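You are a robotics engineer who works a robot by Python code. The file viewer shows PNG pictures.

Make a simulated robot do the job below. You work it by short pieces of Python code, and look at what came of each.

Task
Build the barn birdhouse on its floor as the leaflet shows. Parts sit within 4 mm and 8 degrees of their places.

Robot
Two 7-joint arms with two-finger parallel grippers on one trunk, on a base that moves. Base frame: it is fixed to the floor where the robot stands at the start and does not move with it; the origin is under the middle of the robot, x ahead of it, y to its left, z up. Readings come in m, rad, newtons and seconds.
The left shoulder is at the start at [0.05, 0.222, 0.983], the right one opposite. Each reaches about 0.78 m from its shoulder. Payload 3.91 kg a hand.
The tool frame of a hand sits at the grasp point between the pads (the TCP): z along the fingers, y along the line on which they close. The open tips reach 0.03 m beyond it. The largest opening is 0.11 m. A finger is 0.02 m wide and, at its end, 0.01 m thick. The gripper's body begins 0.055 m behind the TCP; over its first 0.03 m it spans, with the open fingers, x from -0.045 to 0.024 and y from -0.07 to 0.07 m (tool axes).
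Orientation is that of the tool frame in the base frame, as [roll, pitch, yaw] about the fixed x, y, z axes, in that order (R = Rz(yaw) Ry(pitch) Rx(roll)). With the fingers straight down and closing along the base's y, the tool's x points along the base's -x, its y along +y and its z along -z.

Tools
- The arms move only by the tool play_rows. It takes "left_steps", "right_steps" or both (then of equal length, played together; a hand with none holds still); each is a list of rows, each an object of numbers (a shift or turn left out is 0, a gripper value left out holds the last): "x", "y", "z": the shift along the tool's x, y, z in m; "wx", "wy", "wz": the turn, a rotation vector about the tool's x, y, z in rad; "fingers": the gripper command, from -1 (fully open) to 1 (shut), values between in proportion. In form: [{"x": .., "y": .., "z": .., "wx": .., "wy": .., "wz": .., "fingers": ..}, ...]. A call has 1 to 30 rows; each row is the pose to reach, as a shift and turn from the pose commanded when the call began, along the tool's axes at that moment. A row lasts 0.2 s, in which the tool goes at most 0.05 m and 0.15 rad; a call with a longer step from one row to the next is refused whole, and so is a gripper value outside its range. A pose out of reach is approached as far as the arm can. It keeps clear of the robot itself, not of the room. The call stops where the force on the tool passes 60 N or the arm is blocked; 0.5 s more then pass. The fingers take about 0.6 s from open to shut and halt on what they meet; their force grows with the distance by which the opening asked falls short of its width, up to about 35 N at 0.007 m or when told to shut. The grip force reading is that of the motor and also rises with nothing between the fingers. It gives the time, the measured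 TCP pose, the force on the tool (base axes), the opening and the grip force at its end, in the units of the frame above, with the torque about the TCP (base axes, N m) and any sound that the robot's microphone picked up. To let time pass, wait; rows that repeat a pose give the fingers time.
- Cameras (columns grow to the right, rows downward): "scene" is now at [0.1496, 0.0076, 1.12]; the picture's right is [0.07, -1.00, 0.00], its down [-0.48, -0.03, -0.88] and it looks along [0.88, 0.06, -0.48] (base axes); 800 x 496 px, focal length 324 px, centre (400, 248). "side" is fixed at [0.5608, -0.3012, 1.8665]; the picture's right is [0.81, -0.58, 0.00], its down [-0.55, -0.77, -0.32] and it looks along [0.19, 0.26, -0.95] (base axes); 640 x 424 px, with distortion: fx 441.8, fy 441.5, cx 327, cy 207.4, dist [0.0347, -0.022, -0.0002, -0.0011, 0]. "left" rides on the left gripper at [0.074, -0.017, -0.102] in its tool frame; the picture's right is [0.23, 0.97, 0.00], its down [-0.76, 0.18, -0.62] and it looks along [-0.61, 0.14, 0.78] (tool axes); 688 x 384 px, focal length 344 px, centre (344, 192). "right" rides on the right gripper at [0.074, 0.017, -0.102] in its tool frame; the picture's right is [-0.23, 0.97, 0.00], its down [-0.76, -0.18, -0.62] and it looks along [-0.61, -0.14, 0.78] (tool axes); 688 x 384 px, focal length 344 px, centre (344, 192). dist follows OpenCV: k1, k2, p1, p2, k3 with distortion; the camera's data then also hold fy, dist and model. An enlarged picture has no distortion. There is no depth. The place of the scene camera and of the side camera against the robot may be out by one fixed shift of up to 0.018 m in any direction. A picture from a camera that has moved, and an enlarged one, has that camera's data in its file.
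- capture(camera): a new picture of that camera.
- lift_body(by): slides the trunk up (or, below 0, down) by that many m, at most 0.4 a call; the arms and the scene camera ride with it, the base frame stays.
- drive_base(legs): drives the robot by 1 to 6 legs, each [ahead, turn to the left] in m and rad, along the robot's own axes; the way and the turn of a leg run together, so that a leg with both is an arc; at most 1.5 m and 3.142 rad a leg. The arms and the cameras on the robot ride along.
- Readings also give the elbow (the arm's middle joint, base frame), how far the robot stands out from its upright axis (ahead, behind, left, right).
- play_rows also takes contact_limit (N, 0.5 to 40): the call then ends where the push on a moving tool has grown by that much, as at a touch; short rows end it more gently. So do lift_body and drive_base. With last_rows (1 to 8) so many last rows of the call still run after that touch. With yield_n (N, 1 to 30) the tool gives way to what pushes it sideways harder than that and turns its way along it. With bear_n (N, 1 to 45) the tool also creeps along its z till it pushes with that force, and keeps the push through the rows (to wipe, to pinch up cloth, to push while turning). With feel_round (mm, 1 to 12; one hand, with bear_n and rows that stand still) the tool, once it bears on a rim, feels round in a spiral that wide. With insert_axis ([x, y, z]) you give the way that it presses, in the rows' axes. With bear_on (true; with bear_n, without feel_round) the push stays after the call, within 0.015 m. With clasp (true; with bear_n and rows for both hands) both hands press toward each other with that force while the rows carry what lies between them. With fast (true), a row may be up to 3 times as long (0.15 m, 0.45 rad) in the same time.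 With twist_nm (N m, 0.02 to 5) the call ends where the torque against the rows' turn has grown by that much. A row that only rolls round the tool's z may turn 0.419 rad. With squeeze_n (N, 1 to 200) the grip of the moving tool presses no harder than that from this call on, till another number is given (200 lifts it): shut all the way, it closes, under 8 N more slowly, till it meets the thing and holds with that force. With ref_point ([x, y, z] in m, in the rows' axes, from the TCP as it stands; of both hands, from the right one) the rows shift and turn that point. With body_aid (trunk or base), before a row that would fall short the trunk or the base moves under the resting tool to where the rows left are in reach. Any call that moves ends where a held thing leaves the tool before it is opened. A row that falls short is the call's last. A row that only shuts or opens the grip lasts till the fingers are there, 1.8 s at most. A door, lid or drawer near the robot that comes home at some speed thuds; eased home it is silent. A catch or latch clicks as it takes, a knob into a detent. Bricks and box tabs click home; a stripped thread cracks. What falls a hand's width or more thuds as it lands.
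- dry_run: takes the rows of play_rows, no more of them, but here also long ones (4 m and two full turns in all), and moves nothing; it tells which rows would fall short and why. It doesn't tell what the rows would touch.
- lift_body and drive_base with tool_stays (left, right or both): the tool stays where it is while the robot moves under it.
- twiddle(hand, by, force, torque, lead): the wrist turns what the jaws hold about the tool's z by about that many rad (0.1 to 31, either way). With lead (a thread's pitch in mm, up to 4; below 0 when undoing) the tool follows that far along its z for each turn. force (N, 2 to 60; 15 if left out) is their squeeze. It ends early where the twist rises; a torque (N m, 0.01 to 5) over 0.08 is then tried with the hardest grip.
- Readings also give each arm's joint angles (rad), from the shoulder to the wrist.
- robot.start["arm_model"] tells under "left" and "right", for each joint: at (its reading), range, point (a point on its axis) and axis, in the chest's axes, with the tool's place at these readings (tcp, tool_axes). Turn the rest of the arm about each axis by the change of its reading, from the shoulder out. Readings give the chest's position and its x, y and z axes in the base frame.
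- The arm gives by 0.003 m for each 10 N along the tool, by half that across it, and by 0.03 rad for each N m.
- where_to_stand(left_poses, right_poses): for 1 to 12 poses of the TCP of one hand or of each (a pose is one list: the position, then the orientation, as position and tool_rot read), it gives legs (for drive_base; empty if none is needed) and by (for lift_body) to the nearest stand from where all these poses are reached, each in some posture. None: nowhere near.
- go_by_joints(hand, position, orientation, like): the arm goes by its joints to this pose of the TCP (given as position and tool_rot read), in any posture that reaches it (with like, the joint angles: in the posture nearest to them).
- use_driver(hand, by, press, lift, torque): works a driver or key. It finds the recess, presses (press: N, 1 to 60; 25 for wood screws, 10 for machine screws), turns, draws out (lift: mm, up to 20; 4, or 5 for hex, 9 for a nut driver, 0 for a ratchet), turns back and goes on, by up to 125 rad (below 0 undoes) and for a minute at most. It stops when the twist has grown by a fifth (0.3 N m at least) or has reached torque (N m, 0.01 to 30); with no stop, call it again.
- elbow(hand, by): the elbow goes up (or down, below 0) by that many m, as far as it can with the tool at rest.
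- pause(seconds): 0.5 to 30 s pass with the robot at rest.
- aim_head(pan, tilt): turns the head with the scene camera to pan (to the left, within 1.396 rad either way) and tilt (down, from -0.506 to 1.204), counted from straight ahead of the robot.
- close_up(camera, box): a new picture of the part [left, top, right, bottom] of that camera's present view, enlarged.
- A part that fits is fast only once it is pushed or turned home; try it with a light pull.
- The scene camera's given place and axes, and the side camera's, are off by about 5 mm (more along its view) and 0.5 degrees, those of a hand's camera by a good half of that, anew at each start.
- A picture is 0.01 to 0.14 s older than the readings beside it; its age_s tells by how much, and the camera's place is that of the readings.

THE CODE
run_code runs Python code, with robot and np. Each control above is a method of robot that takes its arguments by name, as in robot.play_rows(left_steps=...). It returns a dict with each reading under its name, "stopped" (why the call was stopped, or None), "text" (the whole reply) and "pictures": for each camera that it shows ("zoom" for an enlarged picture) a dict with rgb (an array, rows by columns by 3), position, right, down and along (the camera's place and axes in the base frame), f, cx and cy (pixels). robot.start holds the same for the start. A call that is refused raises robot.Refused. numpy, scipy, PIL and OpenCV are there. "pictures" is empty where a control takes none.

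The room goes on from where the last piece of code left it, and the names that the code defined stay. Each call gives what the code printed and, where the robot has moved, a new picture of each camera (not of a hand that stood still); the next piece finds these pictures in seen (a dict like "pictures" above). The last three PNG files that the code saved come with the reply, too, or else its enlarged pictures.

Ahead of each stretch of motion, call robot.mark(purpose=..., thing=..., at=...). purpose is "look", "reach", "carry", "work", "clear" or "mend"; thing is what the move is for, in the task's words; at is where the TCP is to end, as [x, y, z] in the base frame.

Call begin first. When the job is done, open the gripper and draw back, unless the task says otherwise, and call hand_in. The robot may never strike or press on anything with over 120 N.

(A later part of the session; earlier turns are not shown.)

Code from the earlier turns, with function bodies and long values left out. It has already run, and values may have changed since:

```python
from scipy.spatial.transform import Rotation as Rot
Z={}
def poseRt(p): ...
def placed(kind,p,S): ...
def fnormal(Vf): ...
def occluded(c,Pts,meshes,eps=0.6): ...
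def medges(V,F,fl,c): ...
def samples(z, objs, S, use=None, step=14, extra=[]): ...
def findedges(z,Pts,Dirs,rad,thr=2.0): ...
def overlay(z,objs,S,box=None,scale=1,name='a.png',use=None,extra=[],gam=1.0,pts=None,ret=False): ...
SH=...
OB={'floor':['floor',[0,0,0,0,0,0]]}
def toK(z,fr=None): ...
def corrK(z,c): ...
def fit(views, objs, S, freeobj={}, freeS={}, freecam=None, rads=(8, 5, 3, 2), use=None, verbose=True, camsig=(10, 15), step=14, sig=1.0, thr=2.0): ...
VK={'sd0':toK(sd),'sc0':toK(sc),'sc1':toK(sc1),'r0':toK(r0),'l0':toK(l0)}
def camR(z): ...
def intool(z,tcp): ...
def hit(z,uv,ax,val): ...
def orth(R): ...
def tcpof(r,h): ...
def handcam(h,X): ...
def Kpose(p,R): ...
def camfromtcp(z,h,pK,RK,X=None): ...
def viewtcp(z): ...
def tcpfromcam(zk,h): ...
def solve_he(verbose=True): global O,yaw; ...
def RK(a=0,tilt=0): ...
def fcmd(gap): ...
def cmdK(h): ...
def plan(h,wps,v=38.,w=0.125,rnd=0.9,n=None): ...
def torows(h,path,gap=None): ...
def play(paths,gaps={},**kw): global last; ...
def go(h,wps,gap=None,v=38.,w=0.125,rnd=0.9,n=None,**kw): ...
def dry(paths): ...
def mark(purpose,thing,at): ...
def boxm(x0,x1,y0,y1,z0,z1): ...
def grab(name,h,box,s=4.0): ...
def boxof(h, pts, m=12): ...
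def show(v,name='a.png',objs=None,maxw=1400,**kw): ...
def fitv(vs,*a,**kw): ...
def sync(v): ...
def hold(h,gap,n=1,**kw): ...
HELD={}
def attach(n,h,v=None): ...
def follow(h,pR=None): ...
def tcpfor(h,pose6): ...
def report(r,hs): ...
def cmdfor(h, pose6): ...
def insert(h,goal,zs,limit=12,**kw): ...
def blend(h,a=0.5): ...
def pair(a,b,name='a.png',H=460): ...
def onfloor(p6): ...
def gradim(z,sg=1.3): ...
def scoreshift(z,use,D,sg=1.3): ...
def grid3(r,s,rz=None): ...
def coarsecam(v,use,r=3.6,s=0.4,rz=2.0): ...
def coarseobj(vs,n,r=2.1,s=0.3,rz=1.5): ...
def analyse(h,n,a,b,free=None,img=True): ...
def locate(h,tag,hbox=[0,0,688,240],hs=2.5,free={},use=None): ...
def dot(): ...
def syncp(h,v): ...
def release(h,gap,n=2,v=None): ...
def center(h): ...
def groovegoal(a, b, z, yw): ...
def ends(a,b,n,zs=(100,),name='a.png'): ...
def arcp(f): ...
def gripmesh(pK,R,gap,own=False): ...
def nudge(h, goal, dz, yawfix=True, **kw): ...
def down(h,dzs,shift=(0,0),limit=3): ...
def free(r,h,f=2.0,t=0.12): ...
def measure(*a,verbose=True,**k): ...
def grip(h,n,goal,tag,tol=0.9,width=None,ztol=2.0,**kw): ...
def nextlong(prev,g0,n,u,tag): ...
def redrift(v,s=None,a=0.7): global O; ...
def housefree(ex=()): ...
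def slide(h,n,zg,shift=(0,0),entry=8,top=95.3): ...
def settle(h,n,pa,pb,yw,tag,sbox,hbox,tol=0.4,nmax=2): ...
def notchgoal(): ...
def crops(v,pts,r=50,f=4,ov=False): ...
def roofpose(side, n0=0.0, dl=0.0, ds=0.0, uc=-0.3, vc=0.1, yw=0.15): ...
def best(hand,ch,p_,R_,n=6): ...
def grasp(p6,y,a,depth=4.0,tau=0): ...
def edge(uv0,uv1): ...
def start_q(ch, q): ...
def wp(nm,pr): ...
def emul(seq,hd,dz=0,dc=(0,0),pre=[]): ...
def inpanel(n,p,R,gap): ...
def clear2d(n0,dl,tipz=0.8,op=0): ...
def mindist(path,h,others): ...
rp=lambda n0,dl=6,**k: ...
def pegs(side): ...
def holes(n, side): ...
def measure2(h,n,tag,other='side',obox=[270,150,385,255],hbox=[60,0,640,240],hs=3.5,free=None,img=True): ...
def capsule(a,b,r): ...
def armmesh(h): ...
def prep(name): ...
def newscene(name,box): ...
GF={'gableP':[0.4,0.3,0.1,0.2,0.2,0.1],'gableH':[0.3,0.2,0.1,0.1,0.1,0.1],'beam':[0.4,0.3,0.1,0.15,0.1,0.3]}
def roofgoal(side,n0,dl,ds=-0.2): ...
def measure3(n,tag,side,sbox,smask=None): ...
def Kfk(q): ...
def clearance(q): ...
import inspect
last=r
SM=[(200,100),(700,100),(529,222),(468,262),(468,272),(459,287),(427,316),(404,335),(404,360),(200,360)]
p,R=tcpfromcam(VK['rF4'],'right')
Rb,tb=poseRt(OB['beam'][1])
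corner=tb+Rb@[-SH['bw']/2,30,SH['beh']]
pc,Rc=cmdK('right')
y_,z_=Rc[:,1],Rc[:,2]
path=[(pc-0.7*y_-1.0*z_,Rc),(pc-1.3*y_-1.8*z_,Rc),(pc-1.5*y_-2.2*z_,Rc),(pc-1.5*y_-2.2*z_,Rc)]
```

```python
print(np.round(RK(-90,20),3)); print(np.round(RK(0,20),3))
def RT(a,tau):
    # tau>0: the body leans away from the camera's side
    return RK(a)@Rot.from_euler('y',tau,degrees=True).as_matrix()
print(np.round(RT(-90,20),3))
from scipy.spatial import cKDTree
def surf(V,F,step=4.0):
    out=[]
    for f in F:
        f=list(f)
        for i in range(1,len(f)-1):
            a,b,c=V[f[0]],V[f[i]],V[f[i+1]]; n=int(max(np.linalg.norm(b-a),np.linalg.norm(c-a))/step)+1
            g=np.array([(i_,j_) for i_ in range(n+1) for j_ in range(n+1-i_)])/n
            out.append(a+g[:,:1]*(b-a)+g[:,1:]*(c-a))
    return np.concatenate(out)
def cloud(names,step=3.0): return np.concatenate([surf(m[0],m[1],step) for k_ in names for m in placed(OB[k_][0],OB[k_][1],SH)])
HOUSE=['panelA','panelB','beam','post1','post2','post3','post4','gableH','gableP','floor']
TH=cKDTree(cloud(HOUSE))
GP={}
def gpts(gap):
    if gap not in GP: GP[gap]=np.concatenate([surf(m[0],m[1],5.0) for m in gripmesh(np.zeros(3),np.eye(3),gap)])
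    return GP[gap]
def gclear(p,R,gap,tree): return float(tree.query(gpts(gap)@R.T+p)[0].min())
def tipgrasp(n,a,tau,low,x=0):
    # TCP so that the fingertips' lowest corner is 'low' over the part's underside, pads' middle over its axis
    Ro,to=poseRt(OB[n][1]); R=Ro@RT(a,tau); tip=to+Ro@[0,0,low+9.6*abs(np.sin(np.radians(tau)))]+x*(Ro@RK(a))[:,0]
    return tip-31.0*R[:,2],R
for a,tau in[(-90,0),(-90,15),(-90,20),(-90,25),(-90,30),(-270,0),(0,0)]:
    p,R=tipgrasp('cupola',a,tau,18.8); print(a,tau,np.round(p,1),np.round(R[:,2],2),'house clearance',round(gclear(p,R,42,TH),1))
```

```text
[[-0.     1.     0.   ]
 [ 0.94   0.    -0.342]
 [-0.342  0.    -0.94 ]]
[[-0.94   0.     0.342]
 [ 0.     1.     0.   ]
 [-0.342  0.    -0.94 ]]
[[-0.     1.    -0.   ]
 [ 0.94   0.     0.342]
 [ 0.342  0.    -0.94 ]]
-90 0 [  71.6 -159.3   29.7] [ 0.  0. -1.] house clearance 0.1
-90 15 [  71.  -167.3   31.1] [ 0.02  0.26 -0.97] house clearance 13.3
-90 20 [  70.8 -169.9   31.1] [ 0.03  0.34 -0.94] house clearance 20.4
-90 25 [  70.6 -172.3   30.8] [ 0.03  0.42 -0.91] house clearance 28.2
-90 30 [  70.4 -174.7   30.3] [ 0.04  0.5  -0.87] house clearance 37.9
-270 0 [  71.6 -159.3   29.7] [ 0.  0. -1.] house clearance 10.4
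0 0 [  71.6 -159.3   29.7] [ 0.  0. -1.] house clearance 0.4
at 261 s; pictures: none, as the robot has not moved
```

```python
pc,Rc=cmdK('right')
gC=tipgrasp('cupola',-90,20,18.8)
pre=[(pc-Rc[:,2]*45,Rc),(np.array([-40,-120,230.]),RT(-92,10)),(gC[0]+[0,-15,110],gC[1]),gC]
def dryl(seq):
    pc,Rc=cmdK('right'); r=robot.dry_run(right_steps=torows('right',seq)); t=r['text']; return t.split('\n')[0][:330]
print('cupola',dryl(pre))
plC=(np.array([-2,-10.6,204.]),RT(-90,20))
base=pre+[(gC[0]+[0,-15,200],gC[1]),(plC[0]+[0,0,30],plC[1]),plC,(plC[0]+[0,-15,50],plC[1])]
print('place',dryl(base))
for a,tau in[(0,0),(0,-20),(0,-30),(-90,0),(-90,20),(-90,30)]:
    g=tipgrasp('cap',a,tau,0.5); print('cap',a,tau,np.round(g[0]),dryl(base+[(g[0]+[-60,0,200],g[1]),(g[0]+[0,0,60],g[1]),g]))
```

```text
cupola every row is in reach
place every row is in reach
cap 0 0 [ 276. -145.   11.] right hand would fall short: row 9, 10, 11 (row 9: the arm is stretched; short by 0.005 m and 0.017 rad; no clear posture reaches the last pose from here; it does with the base 0.2 m ahead and 0.0 to the left; with body_aid the robot looks for a place from which the rows are in reach)
cap 0 -20 [ 266. -140.   12.] right hand would fall short: row 10, 11 (row 10: the arm is stretched; short by 0.008 m and 0.0 rad; the last pose is in reach with the trunk moved by -0.1 m; with body_aid the robot looks for a place from which the rows are in reach)
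cap 0 -30 [ 262. -137.   12.] every row is in reach
cap -90 0 [ 276. -145.   11.] right hand would fall short: row 9, 10, 11 (row 9: the arm is stretched; short by 0.004 m and 0.017 rad; no clear posture reaches the last pose from here; it does with the base 0.2 m ahead and 0.0 to the left; with body_aid the robot looks for a place from which the rows are in reach)
cap -90 20 [ 271. -154.   12.] right hand would fall short: row 10, 11 (row 10: joint 4 at its end (1 is at the shoulder); short by 0.048 m and 0.0 rad; no clear posture reaches the last pose from here; it does with the base 0.1 m ahead and 0.0 to the left; with body_aid the robot looks for a place from which the rows are in reach)
cap -90 30 [ 268. -158.   12.] right hand would fall short: row 10, 11 (row 10: the arm is stretched; short by 0.017 m and 0.0 rad; no clear posture reaches the last pose from here; it does with the base 0.1 m ahead and 0.0 to the left; it does with the tool turned by [-0.122, -0.436, -0.262] rad about the base axes; with body_aid the robot looks for a place
at 261 s; pictures: scene, side
```

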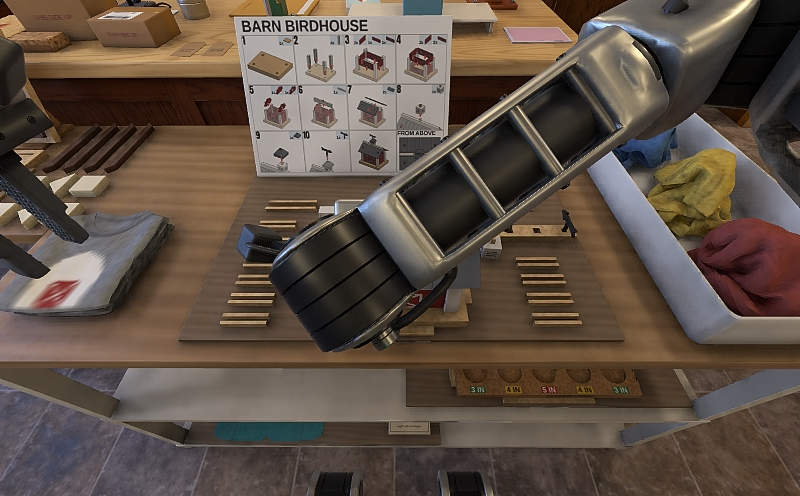

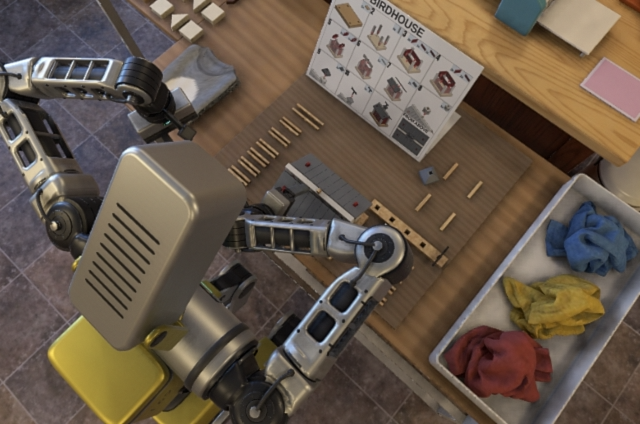

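```python
pc,Rc=cmdK('right')
wps=[(pc-Rc[:,2]*15,Rc),(pc-Rc[:,2]*55+[0,0,15],Rc),(np.array([-35,-130,225.]),RT(-92,10)),(gC[0]+[0,-25,125],gC[1]),(gC[0]+[0,-6,30],gC[1])]
path=plan('right',wps,v=34); n=len(path)
gaps=[85.5]*3+list(np.linspace(85.5,42,6))+[42]*(n-9)
print(n,[round(gclear(p_,R_,g_ if g_ in(85.5,42) else 85.5,TH)) for (p_,R_),g_ in zip(path,gaps)])
print([np.round(p_).tolist() for p_,_ in path]); print(dryl(path))
```

```text
17 [7, 38, 55, 48, 44, 44, 42, 42, 43, 41, 42, 53, 66, 68, 66, 50, 41]
[[-74.0, 30.0, 150.0], [-91.0, 30.0, 176.0], [-99.0, 22.0, 196.0], [-90.0, -2.0, 202.0], [-79.0, -28.0, 207.0], [-68.0, -53.0, 211.0], [-57.0, -79.0, 216.0], [-46.0, -104.0, 220.0], [-33.0, -128.0, 222.0], [-11.0, -145.0, 210.0], [13.0, -159.0, 194.0], [37.0, -174.0, 178.0], [61.0, -189.0, 161.0], [71.0, -191.0, 136.0], [71.0, -184.0, 104.0], [71.0, -178.0, 73.0], [71.0, -176.0, 61.0]]
every row is in reach
at 261 s; pictures: scene, side
```

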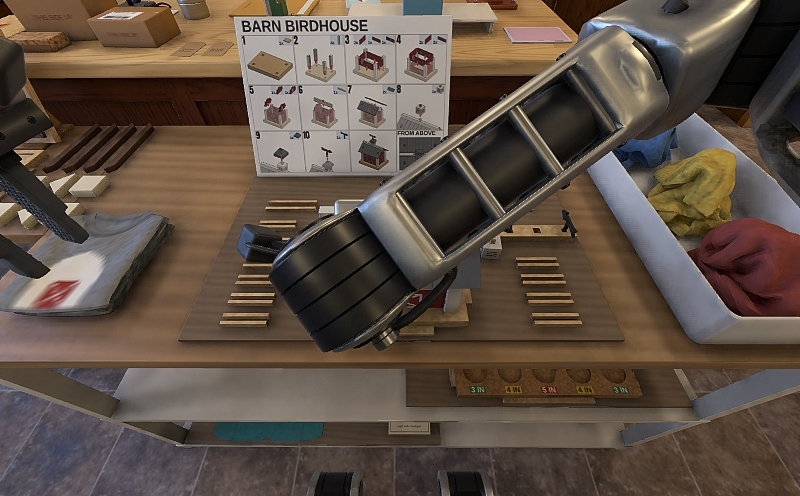

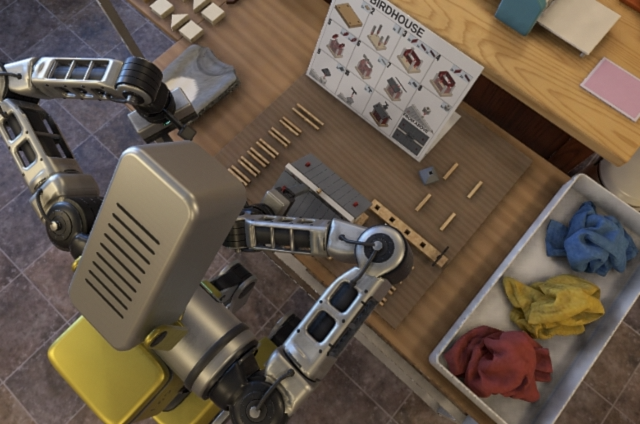

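```python
mark('reach','cupola',gC[0])
r=play({'right':path},{'right':gaps})
grab('sC1','scene',[300,185,530,340],6.0); grab('dC1','side',[265,145,400,265],6.0); grab('rC1','right',[60,0,640,260],3.0)
st=[k_ for k_ in OB if k_ not in('panelA','cupola')]
print(coarsecam('sC1',st,2.1,0.3,1.0),coarsecam('rC1',None))
prep('rC1')
fitv(['sC1','dC1','rC1'],dict(GF,panelA=[1,1,1,0.5,0.5,0.8],panelB=[0.7,0.7,0.5,0.3,0.3,0.5],cupola=[0.5,0.5,0.05,0.7,0.02,0.02]),freecam=['sC1','rC1'],rads=(6,5,4,3,2),camsig=(1,1.5))
holes('panelA',-1); holes('panelB',1)
print('tcp seen',tcpfromcam(VK['rC1'],'right')[0],cmdK('right')[0])
show('sC1','a.png'); pair('dC1','rC1','b.png',H=480)
```

```text
right t 265.1 K [  70.2 -174.8   60.5] off cmd [-0.5  1.1 -0.5] [0.19 0.23 0.19] F [-0.1 -0.2 -0.3] T [-0.01  0.   -0.03] gap 0.0417 0.1 q [ 1.38  0.82 -1.59  1.57 -1.45  1.15 -0.8 ]
[-0.  -0.  -0.2] [-0.8 -0.8  0. ]
sC1 457 med|r| 0.22; dC1 327 med|r| 0.18; rC1 141 med|r| 0.29; 
gableP   [-1.66 75.14 83.49 89.81 -0.21  0.04] +- [0.18 0.17 0.1  0.14 0.19 0.09]
gableH   [ -1.36 -74.99  83.38  90.11  -0.02  -0.01] +- [0.16 0.13 0.1  0.09 0.1  0.09]
beam     [ -2.07   0.24 121.95   0.14   0.07   0.2 ] +- [0.17 0.13 0.09 0.08 0.08 0.26]
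panelA   [-43.58   0.05 113.1    0.05   0.06 -35.03] +- [0.14 0.09 0.21 0.08 0.19 0.36]
panelB   [  39.96   -0.21  113.37 -179.82   -0.01   34.96] +- [0.18 0.16 0.3  0.16 0.09 0.19]
cupola   [  71.69 -159.19  -20.13   -4.68   -0.      0.  ] +- [0.18 0.12 0.05 0.27 0.02 0.02]
holes (left,right) s,v,n: [[0.74, -0.33, 0.22], [0.79, 0.11, 0.35]] steep 35.03
holes (left,right) s,v,n: [[-0.01, -0.36, 0.2], [0.2, -0.32, 0.13]] steep 34.96
tcp seen [  69.7817 -176.1614   60.5372] [  70.7544 -175.8571   61.0795]
at 265 s; pictures: scene, right, side, a.png, b.png
```

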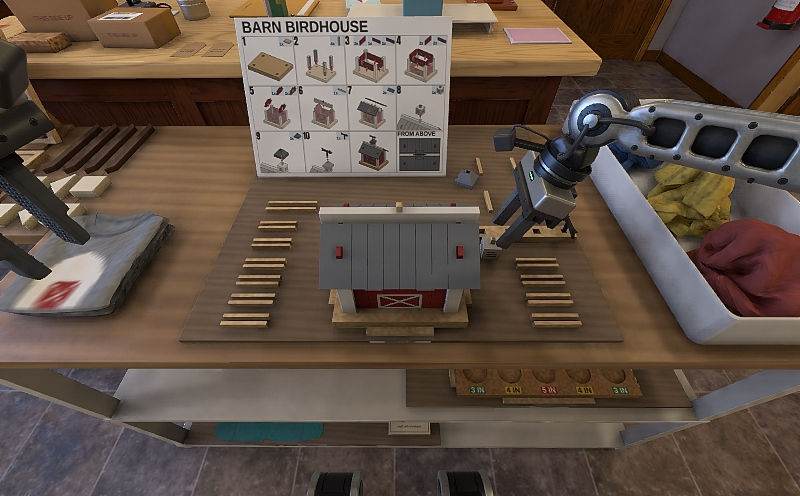

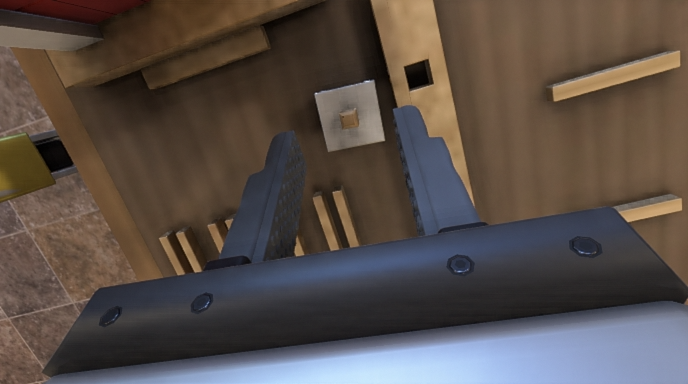

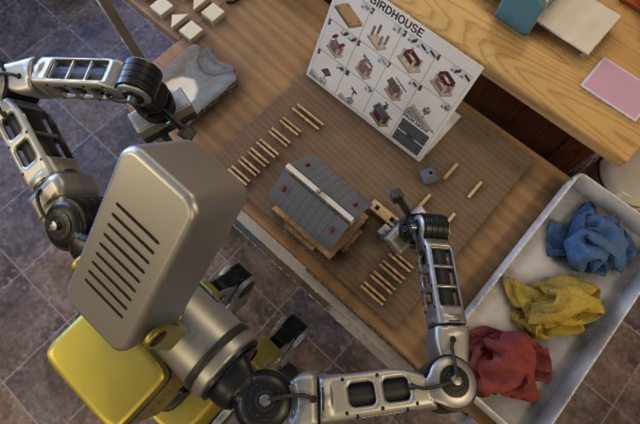

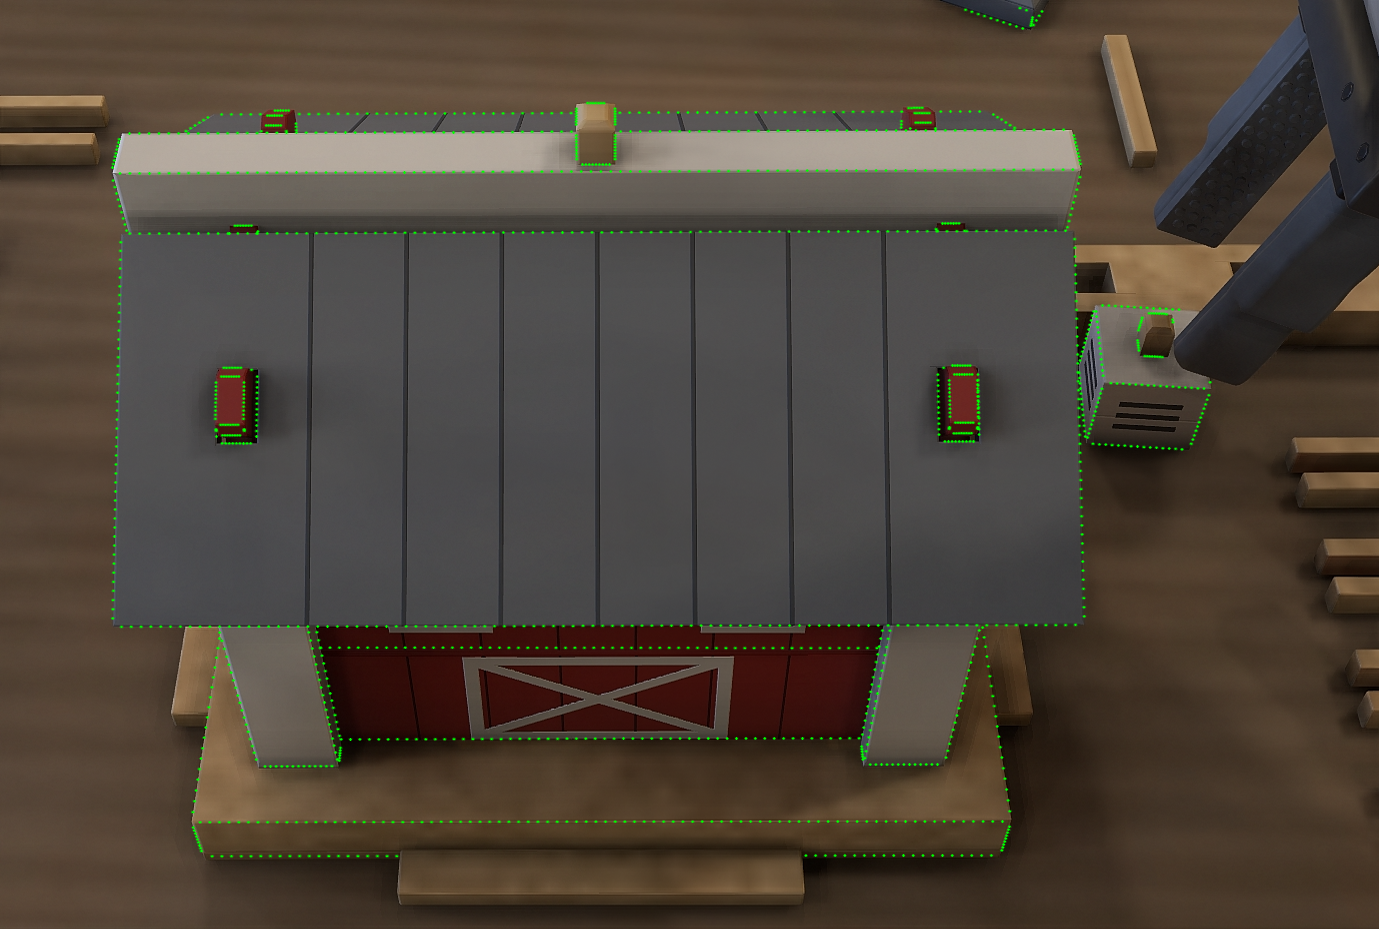

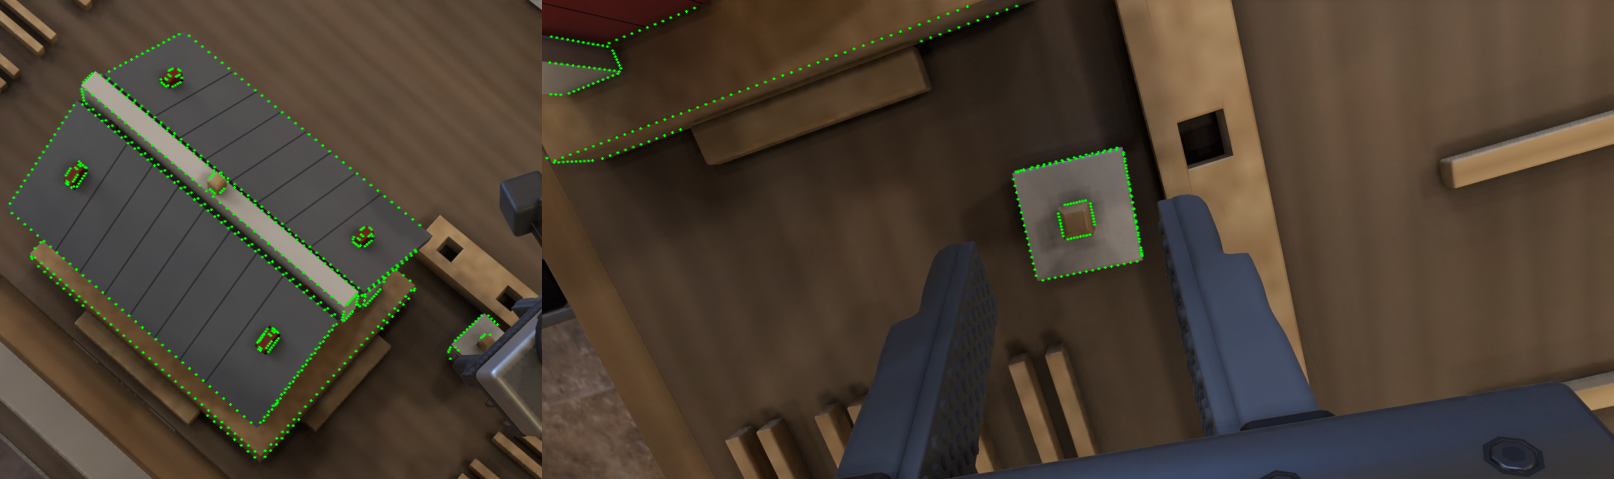

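```python
gC=tipgrasp('cupola',-90,20,19.0)
off=cmdK('right')[0]-tcpfromcam(VK['rC1'],'right')[0]; off[2]=0.5
r=go('right',[(gC[0]+off*0.7+[0,-1.5,9],gC[1]),(gC[0]+off*0.7,gC[1])],v=20)
p,R=locate('right','C2',hbox=[60,0,640,260],hs=3.0)
print('goal',gC[0],'err in tool axes',(gC[0]-p)@R); show('rC2')
```

```text
right t 266.0 K [  71.7 -169.3   32. ] off cmd [0.2 0.3 0.4] [0.19 0.23 0.22] F [-0.5  0.1  0. ] T [-0.03  0.01  0.01] gap 0.0417 0.0 q [ 1.32  0.79 -1.61  1.53 -1.48  1.1  -0.81]
rC2 117 med|r| 0.31; 
coarse [-1.6 -0.4  0. ] tcp seen [  70.72 -169.58   30.83] read [  72.42 -169.3    31.54] rot err [0.13 0.19 0.22]
goal [  70.8272 -169.7568   31.2809] err in tool axes [-0.0057  0.1199 -0.482 ]
at 266 s; pictures: scene, right, side, a.png
```

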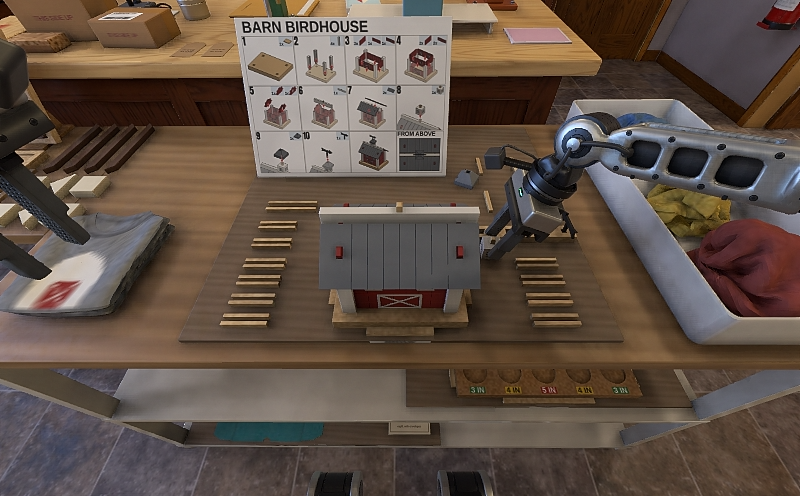

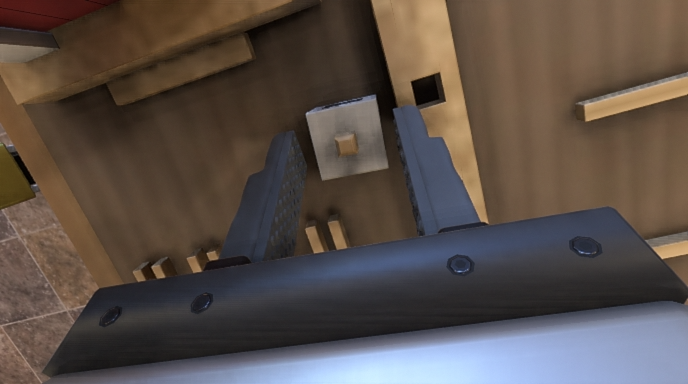

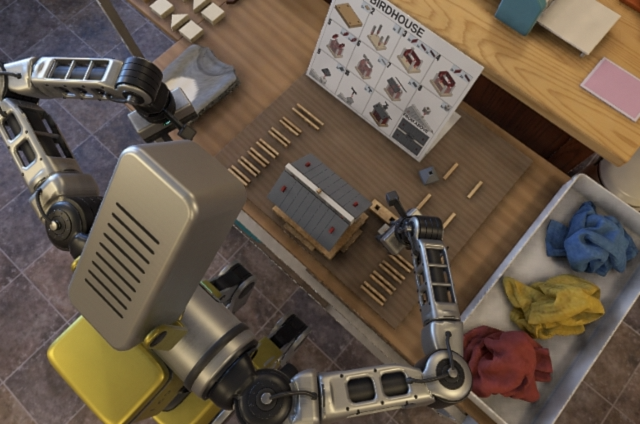

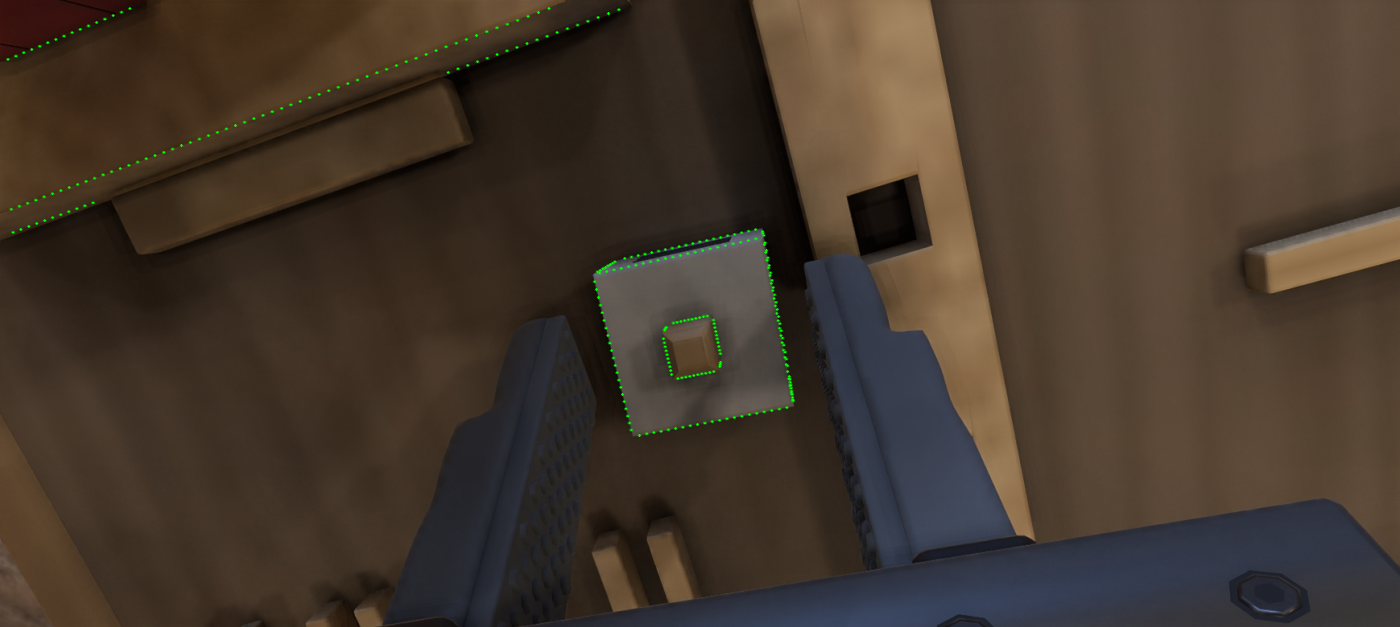

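```python
r=hold('right',0); assert abs(last['right_finger_gap']*1000-29.3)<2
p,R=locate('right','C3',hbox=[60,0,640,260],hs=3.0,free={'cupola':[0.6,0.6,0.05,1.0,0.3,0.3]})
attach('cupola','right','rC3')
def beamtop():
    Rb,tb=poseRt(OB['beam'][1]); return np.r_[tb+Rb@[0,0,SH['beh']],OB['beam'][1][3],0,0]
GC=beamtop(); print(GC)
pc,Rc=cmdK('right'); hv=tcpfor('right',GC+[0,0,16,0,0,0])
wps=[(pc+[0,0,12],Rc),(pc+[-5,-5,90],Rc),(np.array([40,-150,215.]),Rc),(hv[0]+[0,-25,22],hv[1]),hv]
path=plan('right',wps,v=34)
n_,Rh,th=HELD['right']; CP=np.concatenate([surf(m[0],m[1],4) for m in placed('cupola',np.zeros(6),SH)])
TH=cKDTree(cloud(HOUSE))
print(len(path),[round(gclear(p_,R_,30,TH)) for p_,R_ in path]); print([round(float(TH.query(CP@(R_@Rh).T+p_+R_@th)[0].min())) for p_,R_ in path]); print(dryl(path)); dot()
```

```text
right t 266.8 K [  71.4 -169.4   32.9] off cmd [-0.1  0.1  1.3] [0.23 0.07 0.22] F [-0.1 -0.4  1.2] T [-0.03 -0.01  0.  ] gap 0.0287 35.0 q [ 1.32  0.79 -1.61  1.53 -1.48  1.1  -0.81]
rC3 92 med|r| 0.32; 
cupola   [  71.81 -158.94  -20.13   -3.96    0.11    0.14] +- [0.52 0.18 0.05 0.33 0.2  0.26]
coarse [ 0.  -0.4  0. ] tcp seen [  71.42 -169.63   31.68] read [  71.72 -169.33   32.13] rot err [0.16 0.1  0.24]
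in hand [-7.82 -0.34 52.32] [[0.008, 0.939, 0.343], [1.0, -0.008, 0.0], [0.003, 0.343, -0.939]]
[ -1.957    0.2013 153.503    0.1413   0.       0.    ]
12 [31, 48, 54, 47, 41, 41, 42, 41, 48, 54, 38, 28]
[43, 51, 48, 43, 35, 32, 22, 21, 28, 29, 13, 5]
every row is in reach
at 267 s; pictures: scene, right, side, a.png
```

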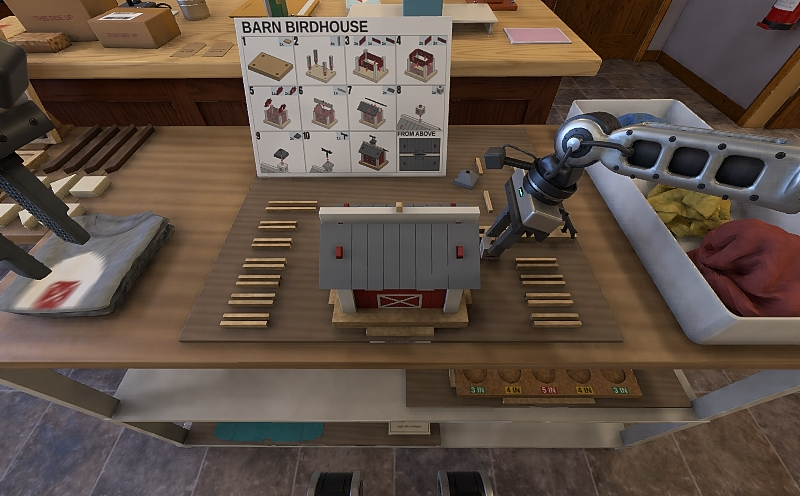

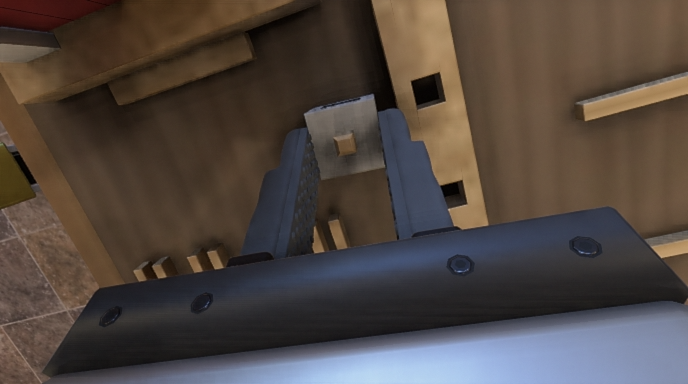

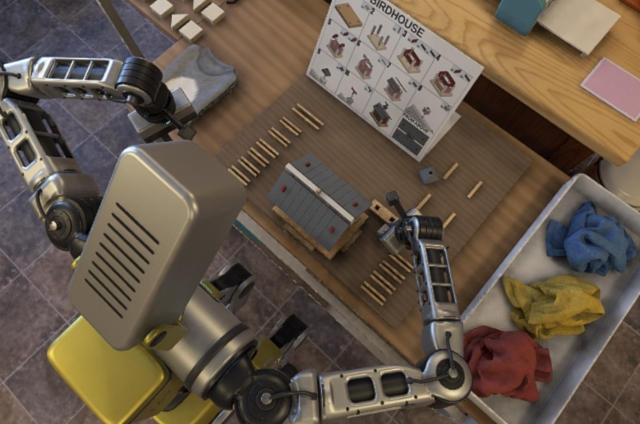

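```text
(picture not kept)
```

```python
mark('carry','cupola',tcpfor('right',GC)[0])
hv=tcpfor('right',GC+[0,0,17,0,0,0])
wps=[(pc+[0,0,12],Rc),(pc+[-5,-5,100],Rc),(np.array([42,-158,232.]),Rc),(hv[0]+[0,-28,22],hv[1]),hv]
path=plan('right',wps,v=34)
print([round(float(TH.query(CP@(R_@Rh).T+p_+R_@th)[0].min())) for p_,R_ in path])
r=play({'right':path})
def measure4(n,tag,sbox=[330,130,470,260],obox=[285,140,375,235],hbox=[160,0,560,260],fr=None,sig=[0.7,0.7,0.7,0.8,0.6,0.6],noarm=False,img=True):
    h='right'; a,b,c='r'+tag,'d'+tag,'s'+tag
    grab(a,h,hbox,4.0); grab(b,'side',obox,6.0); grab(c,'scene',sbox,6.0)
    st=[k_ for k_ in OB if k_!=n]; follow(h,tcpfromcam(VK[a],h))
    if noarm: VK[c]['extra']=VK[c]['extra'][:-6]
    d0=coarsecam(c,st,1.5,0.3,0.5); fitv([c],rads=(5,4,3),camsig=(1,1.5),use=st,verbose=False)
    d=coarseobj([b,c],n,3.0,0.3,3.0); VK[a]['position']=VK[a]['position']+d; prep(a)
    f={n:sig}; f.update(GF if fr is None else fr)
    fitv([a,b,c],f,freecam=[a,c],rads=(6,5,4,3,2),camsig=(1,1.5),verbose=True)
    print('coarse',d0,d,'tcp seen',np.round(tcpfromcam(VK[a],h)[0],2),'read',np.round(Kpose(*viewtcp(Z[a]))[0],2)); attach(n,h,a)
    if img: show(c,'a.png'); pair(a,b,'b.png',H=520)
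measure4('cupola','C4',fr={'beam':GF['beam']})
print('err',OB['cupola'][1]-beamtop())
```

```text
[43, 52, 48, 45, 41, 45, 38, 32, 35, 34, 15, 6]
right t 269.6 K [ -1.8  -9.2 224.2] off cmd [-0.1  1.2  1.9] [ 0.29  0.22 -0.07] F [-0.6 -0.2 -0.1] T [-0.02 -0.01  0.  ] gap 0.0287 34.2 q [ 1.73  0.51 -1.51  1.78 -1.31  1.34 -0.27]
rC4 285 med|r| 0.37; dC4 113 med|r| 0.23; sC4 234 med|r| 0.31; 
cupola   [ -3.98   0.19 172.19   0.11   0.21   0.33] +- [0.12 0.11 0.19 0.2  0.16 0.21]
beam     [ -2.16   0.23 121.92   0.11   0.06   0.43] +- [0.14 0.18 0.08 0.06 0.08 0.23]
coarse [-0.3 -0.   0.2] [-0.9 -0.6  0.3] tcp seen [ -3.62 -10.66 223.73] read [ -1.72 -10.   223.06]
in hand [-7.68 -0.41 52.11] [[0.008, 0.939, 0.343], [1.0, -0.01, 0.005], [0.008, 0.343, -0.939]]
err [-2.0618 -0.0073 18.7198 -0.0013  0.2119  0.3264]
at 270 s; pictures: scene, right, side, a.png, b.png
```

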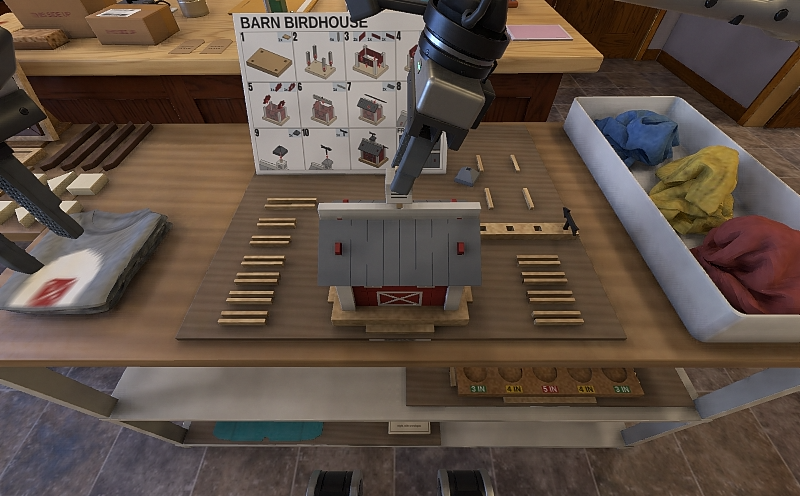

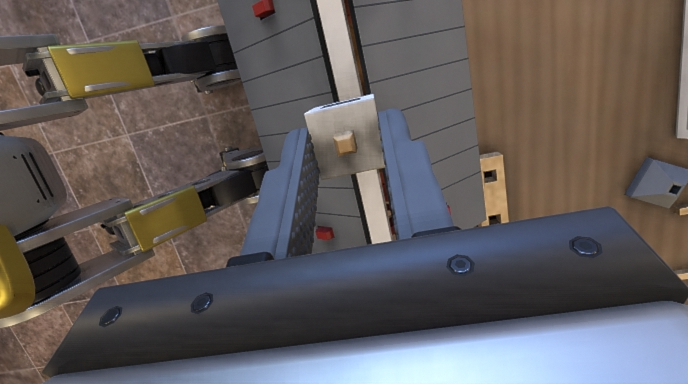

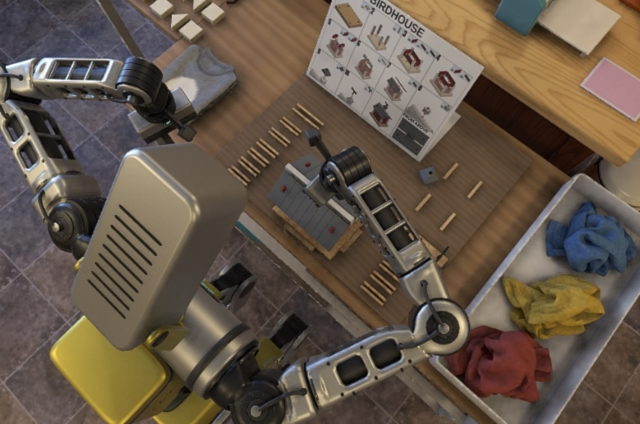

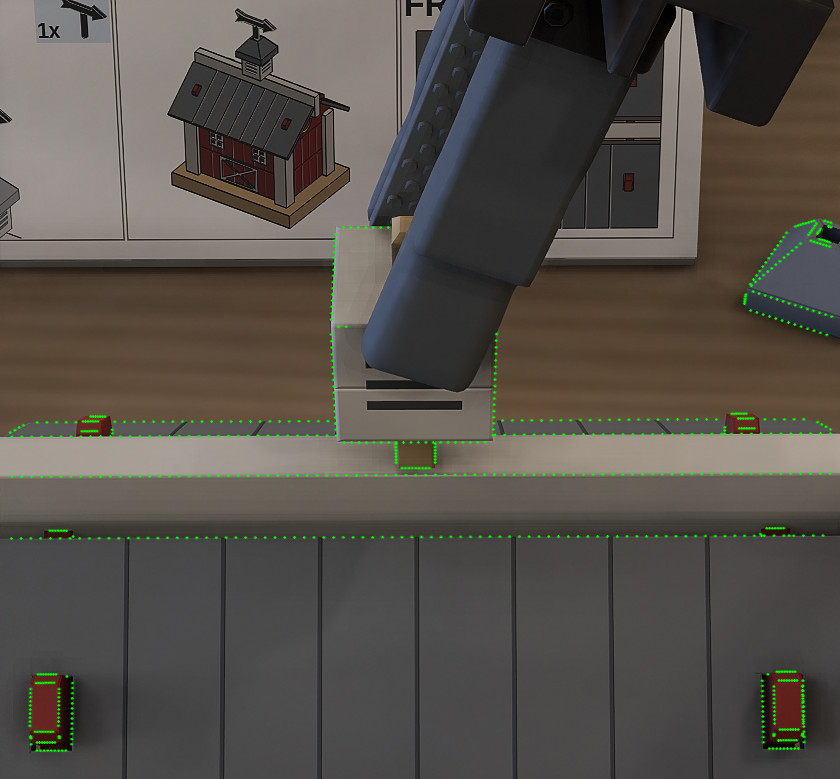

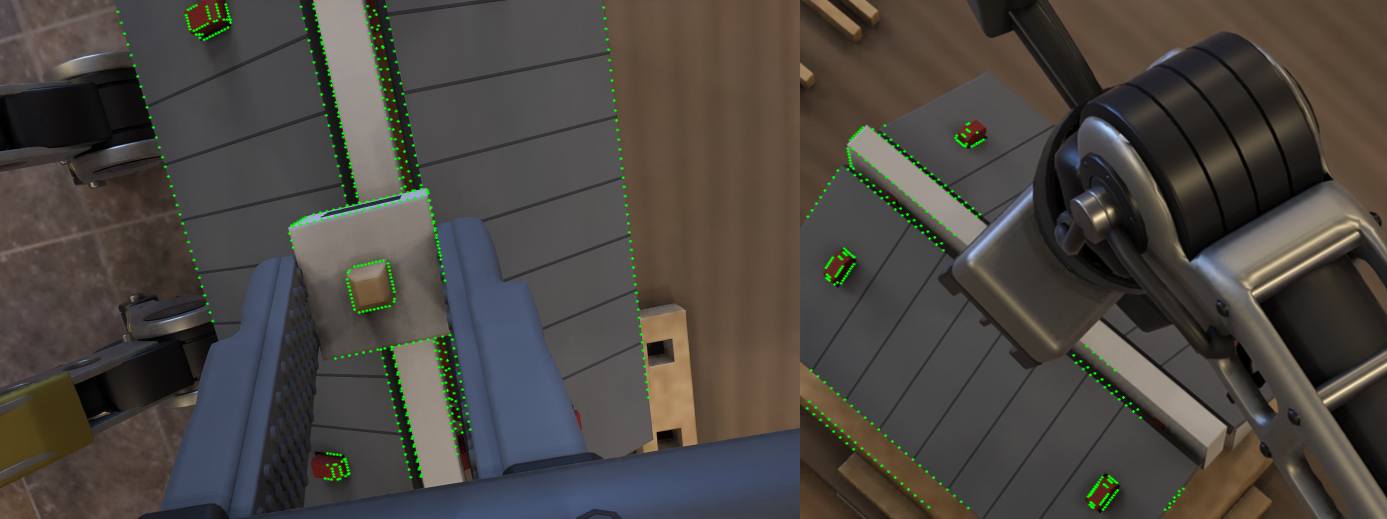

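```python
r=nudge('right',beamtop(),-5.3)
measure4('cupola','C5',fr={'beam':GF['beam']},img=False); dot()
print('err',OB['cupola'][1]-beamtop())
```

```text
right t 270.1 K [  0.2 -10.3 219.1] off cmd [-0.2  0.1  2.1] [ 0.29  0.27 -0.05] F [-0.2  0.5 -0.1] T [ 0.    0.02 -0.01] gap 0.0287 35.0 q [ 1.72  0.51 -1.51  1.78 -1.32  1.33 -0.28]
rC5 265 med|r| 0.44; dC5 110 med|r| 0.26; sC5 232 med|r| 0.30; 
cupola   [ -1.87  -0.   167.12   0.1    0.15   0.43] +- [0.13 0.11 0.2  0.21 0.16 0.23]
beam     [ -2.3    0.24 121.89   0.08   0.04   0.75] +- [0.12 0.2  0.08 0.06 0.08 0.21]
coarse [-0.  -0.  -0.1] [-0.9 -0.3  0.6] tcp seen [ -1.46 -10.84 218.45] read [  0.37 -10.57 217.91]
in hand [-7.59 -0.39 51.9 ] [[0.008, 0.939, 0.344], [1.0, -0.01, 0.005], [0.008, 0.344, -0.939]]
err [ 0.0112 -0.2162 13.6833  0.0198  0.148   0.4303]
at 270 s; pictures: scene, right, side, a.png
```

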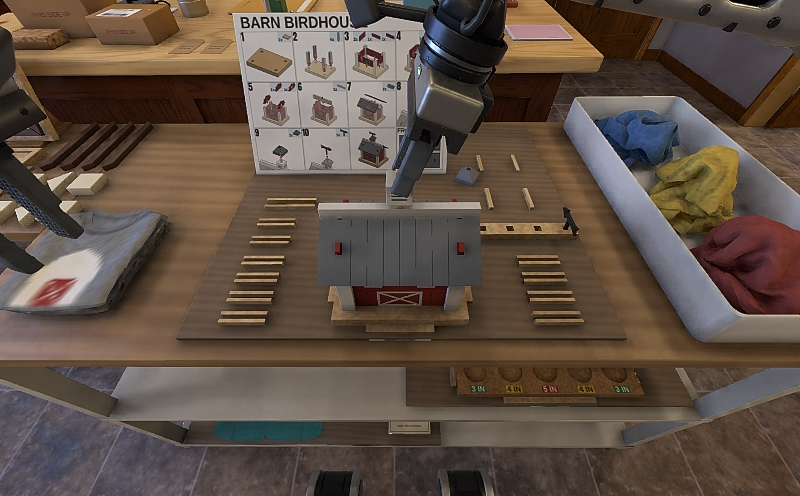

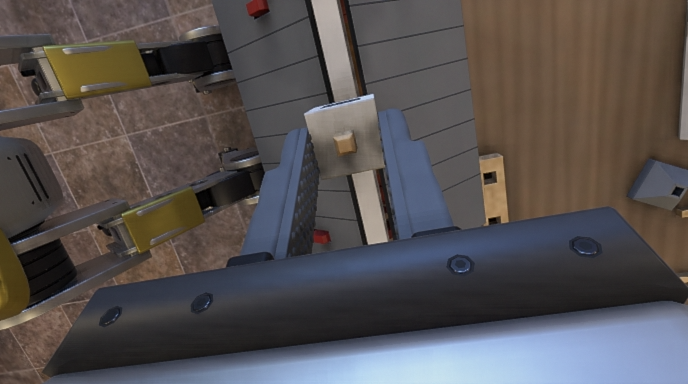

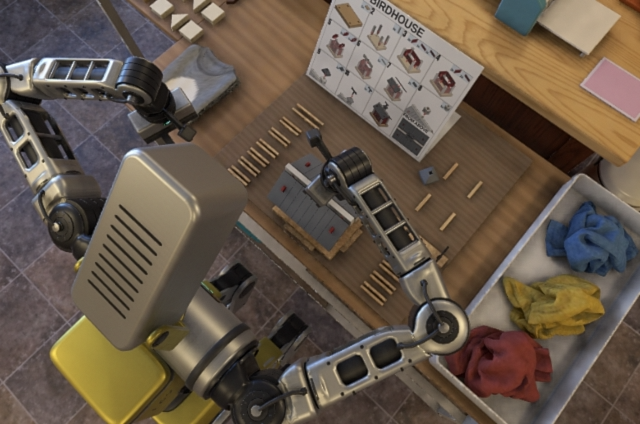

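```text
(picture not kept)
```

```python
r=down('right',[2,4,6.5,9,11.5,13.5,14.8],shift=(0,0.15),limit=3.0); print(r['stopped'],r.get('sound'))
measure4('cupola','C6',fr={'beam':GF['beam']},img=True)
print('err',OB['cupola'][1]-beamtop())
```

```text
right t 272.3 K [ -1.  -11.9 206.4] off cmd [-1.3 -1.6  4.2] [ 0.29  0.22 -0.07] F [-0.1 -0.2  1. ] T [-0.03 -0.03  0.04] gap 0.0287 34.8 q [ 1.69  0.51 -1.52  1.79 -1.35  1.31 -0.28]
  stopped: stopped in row 7 (right hand): the force on the tool changed by as much as was asked; the commanded pose now lies on the row's line, as far along as the tool got ["stopped in row 7 (right hand): the force on the tool changed by as much as was asked; the commanded pose now lies on the row's line, as far along as the tool got"]
stopped in row 7 (right hand): the force on the tool changed by as much as was asked; the commanded pose now lies on the row's line, as far along as the tool got None
rC6 263 med|r| 0.47; dC6 89 med|r| 0.36; sC6 204 med|r| 0.35; 
cupola   [ -1.91   0.41 153.41   0.07   0.15   0.3 ] +- [0.13 0.11 0.17 0.21 0.16 0.25]
beam     [ -2.44   0.24 121.87   0.06   0.03   1.22] +- [0.09 0.29 0.08 0.06 0.08 0.17]
coarse [-0.   0.9 -0.1] [-0.3  0.9 -1.5] tcp seen [ -1.61 -10.42 204.8 ] read [ -0.36 -11.2  205.88]
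in hand [-7.62 -0.39 51.96] [[0.007, 0.939, 0.343], [1.0, -0.01, 0.005], [0.008, 0.343, -0.939]]
err [-0.1476  0.1842 -0.0097  0.0161  0.1509  0.2982]
at 272 s; pictures: scene, right, side, a.png, b.png
```

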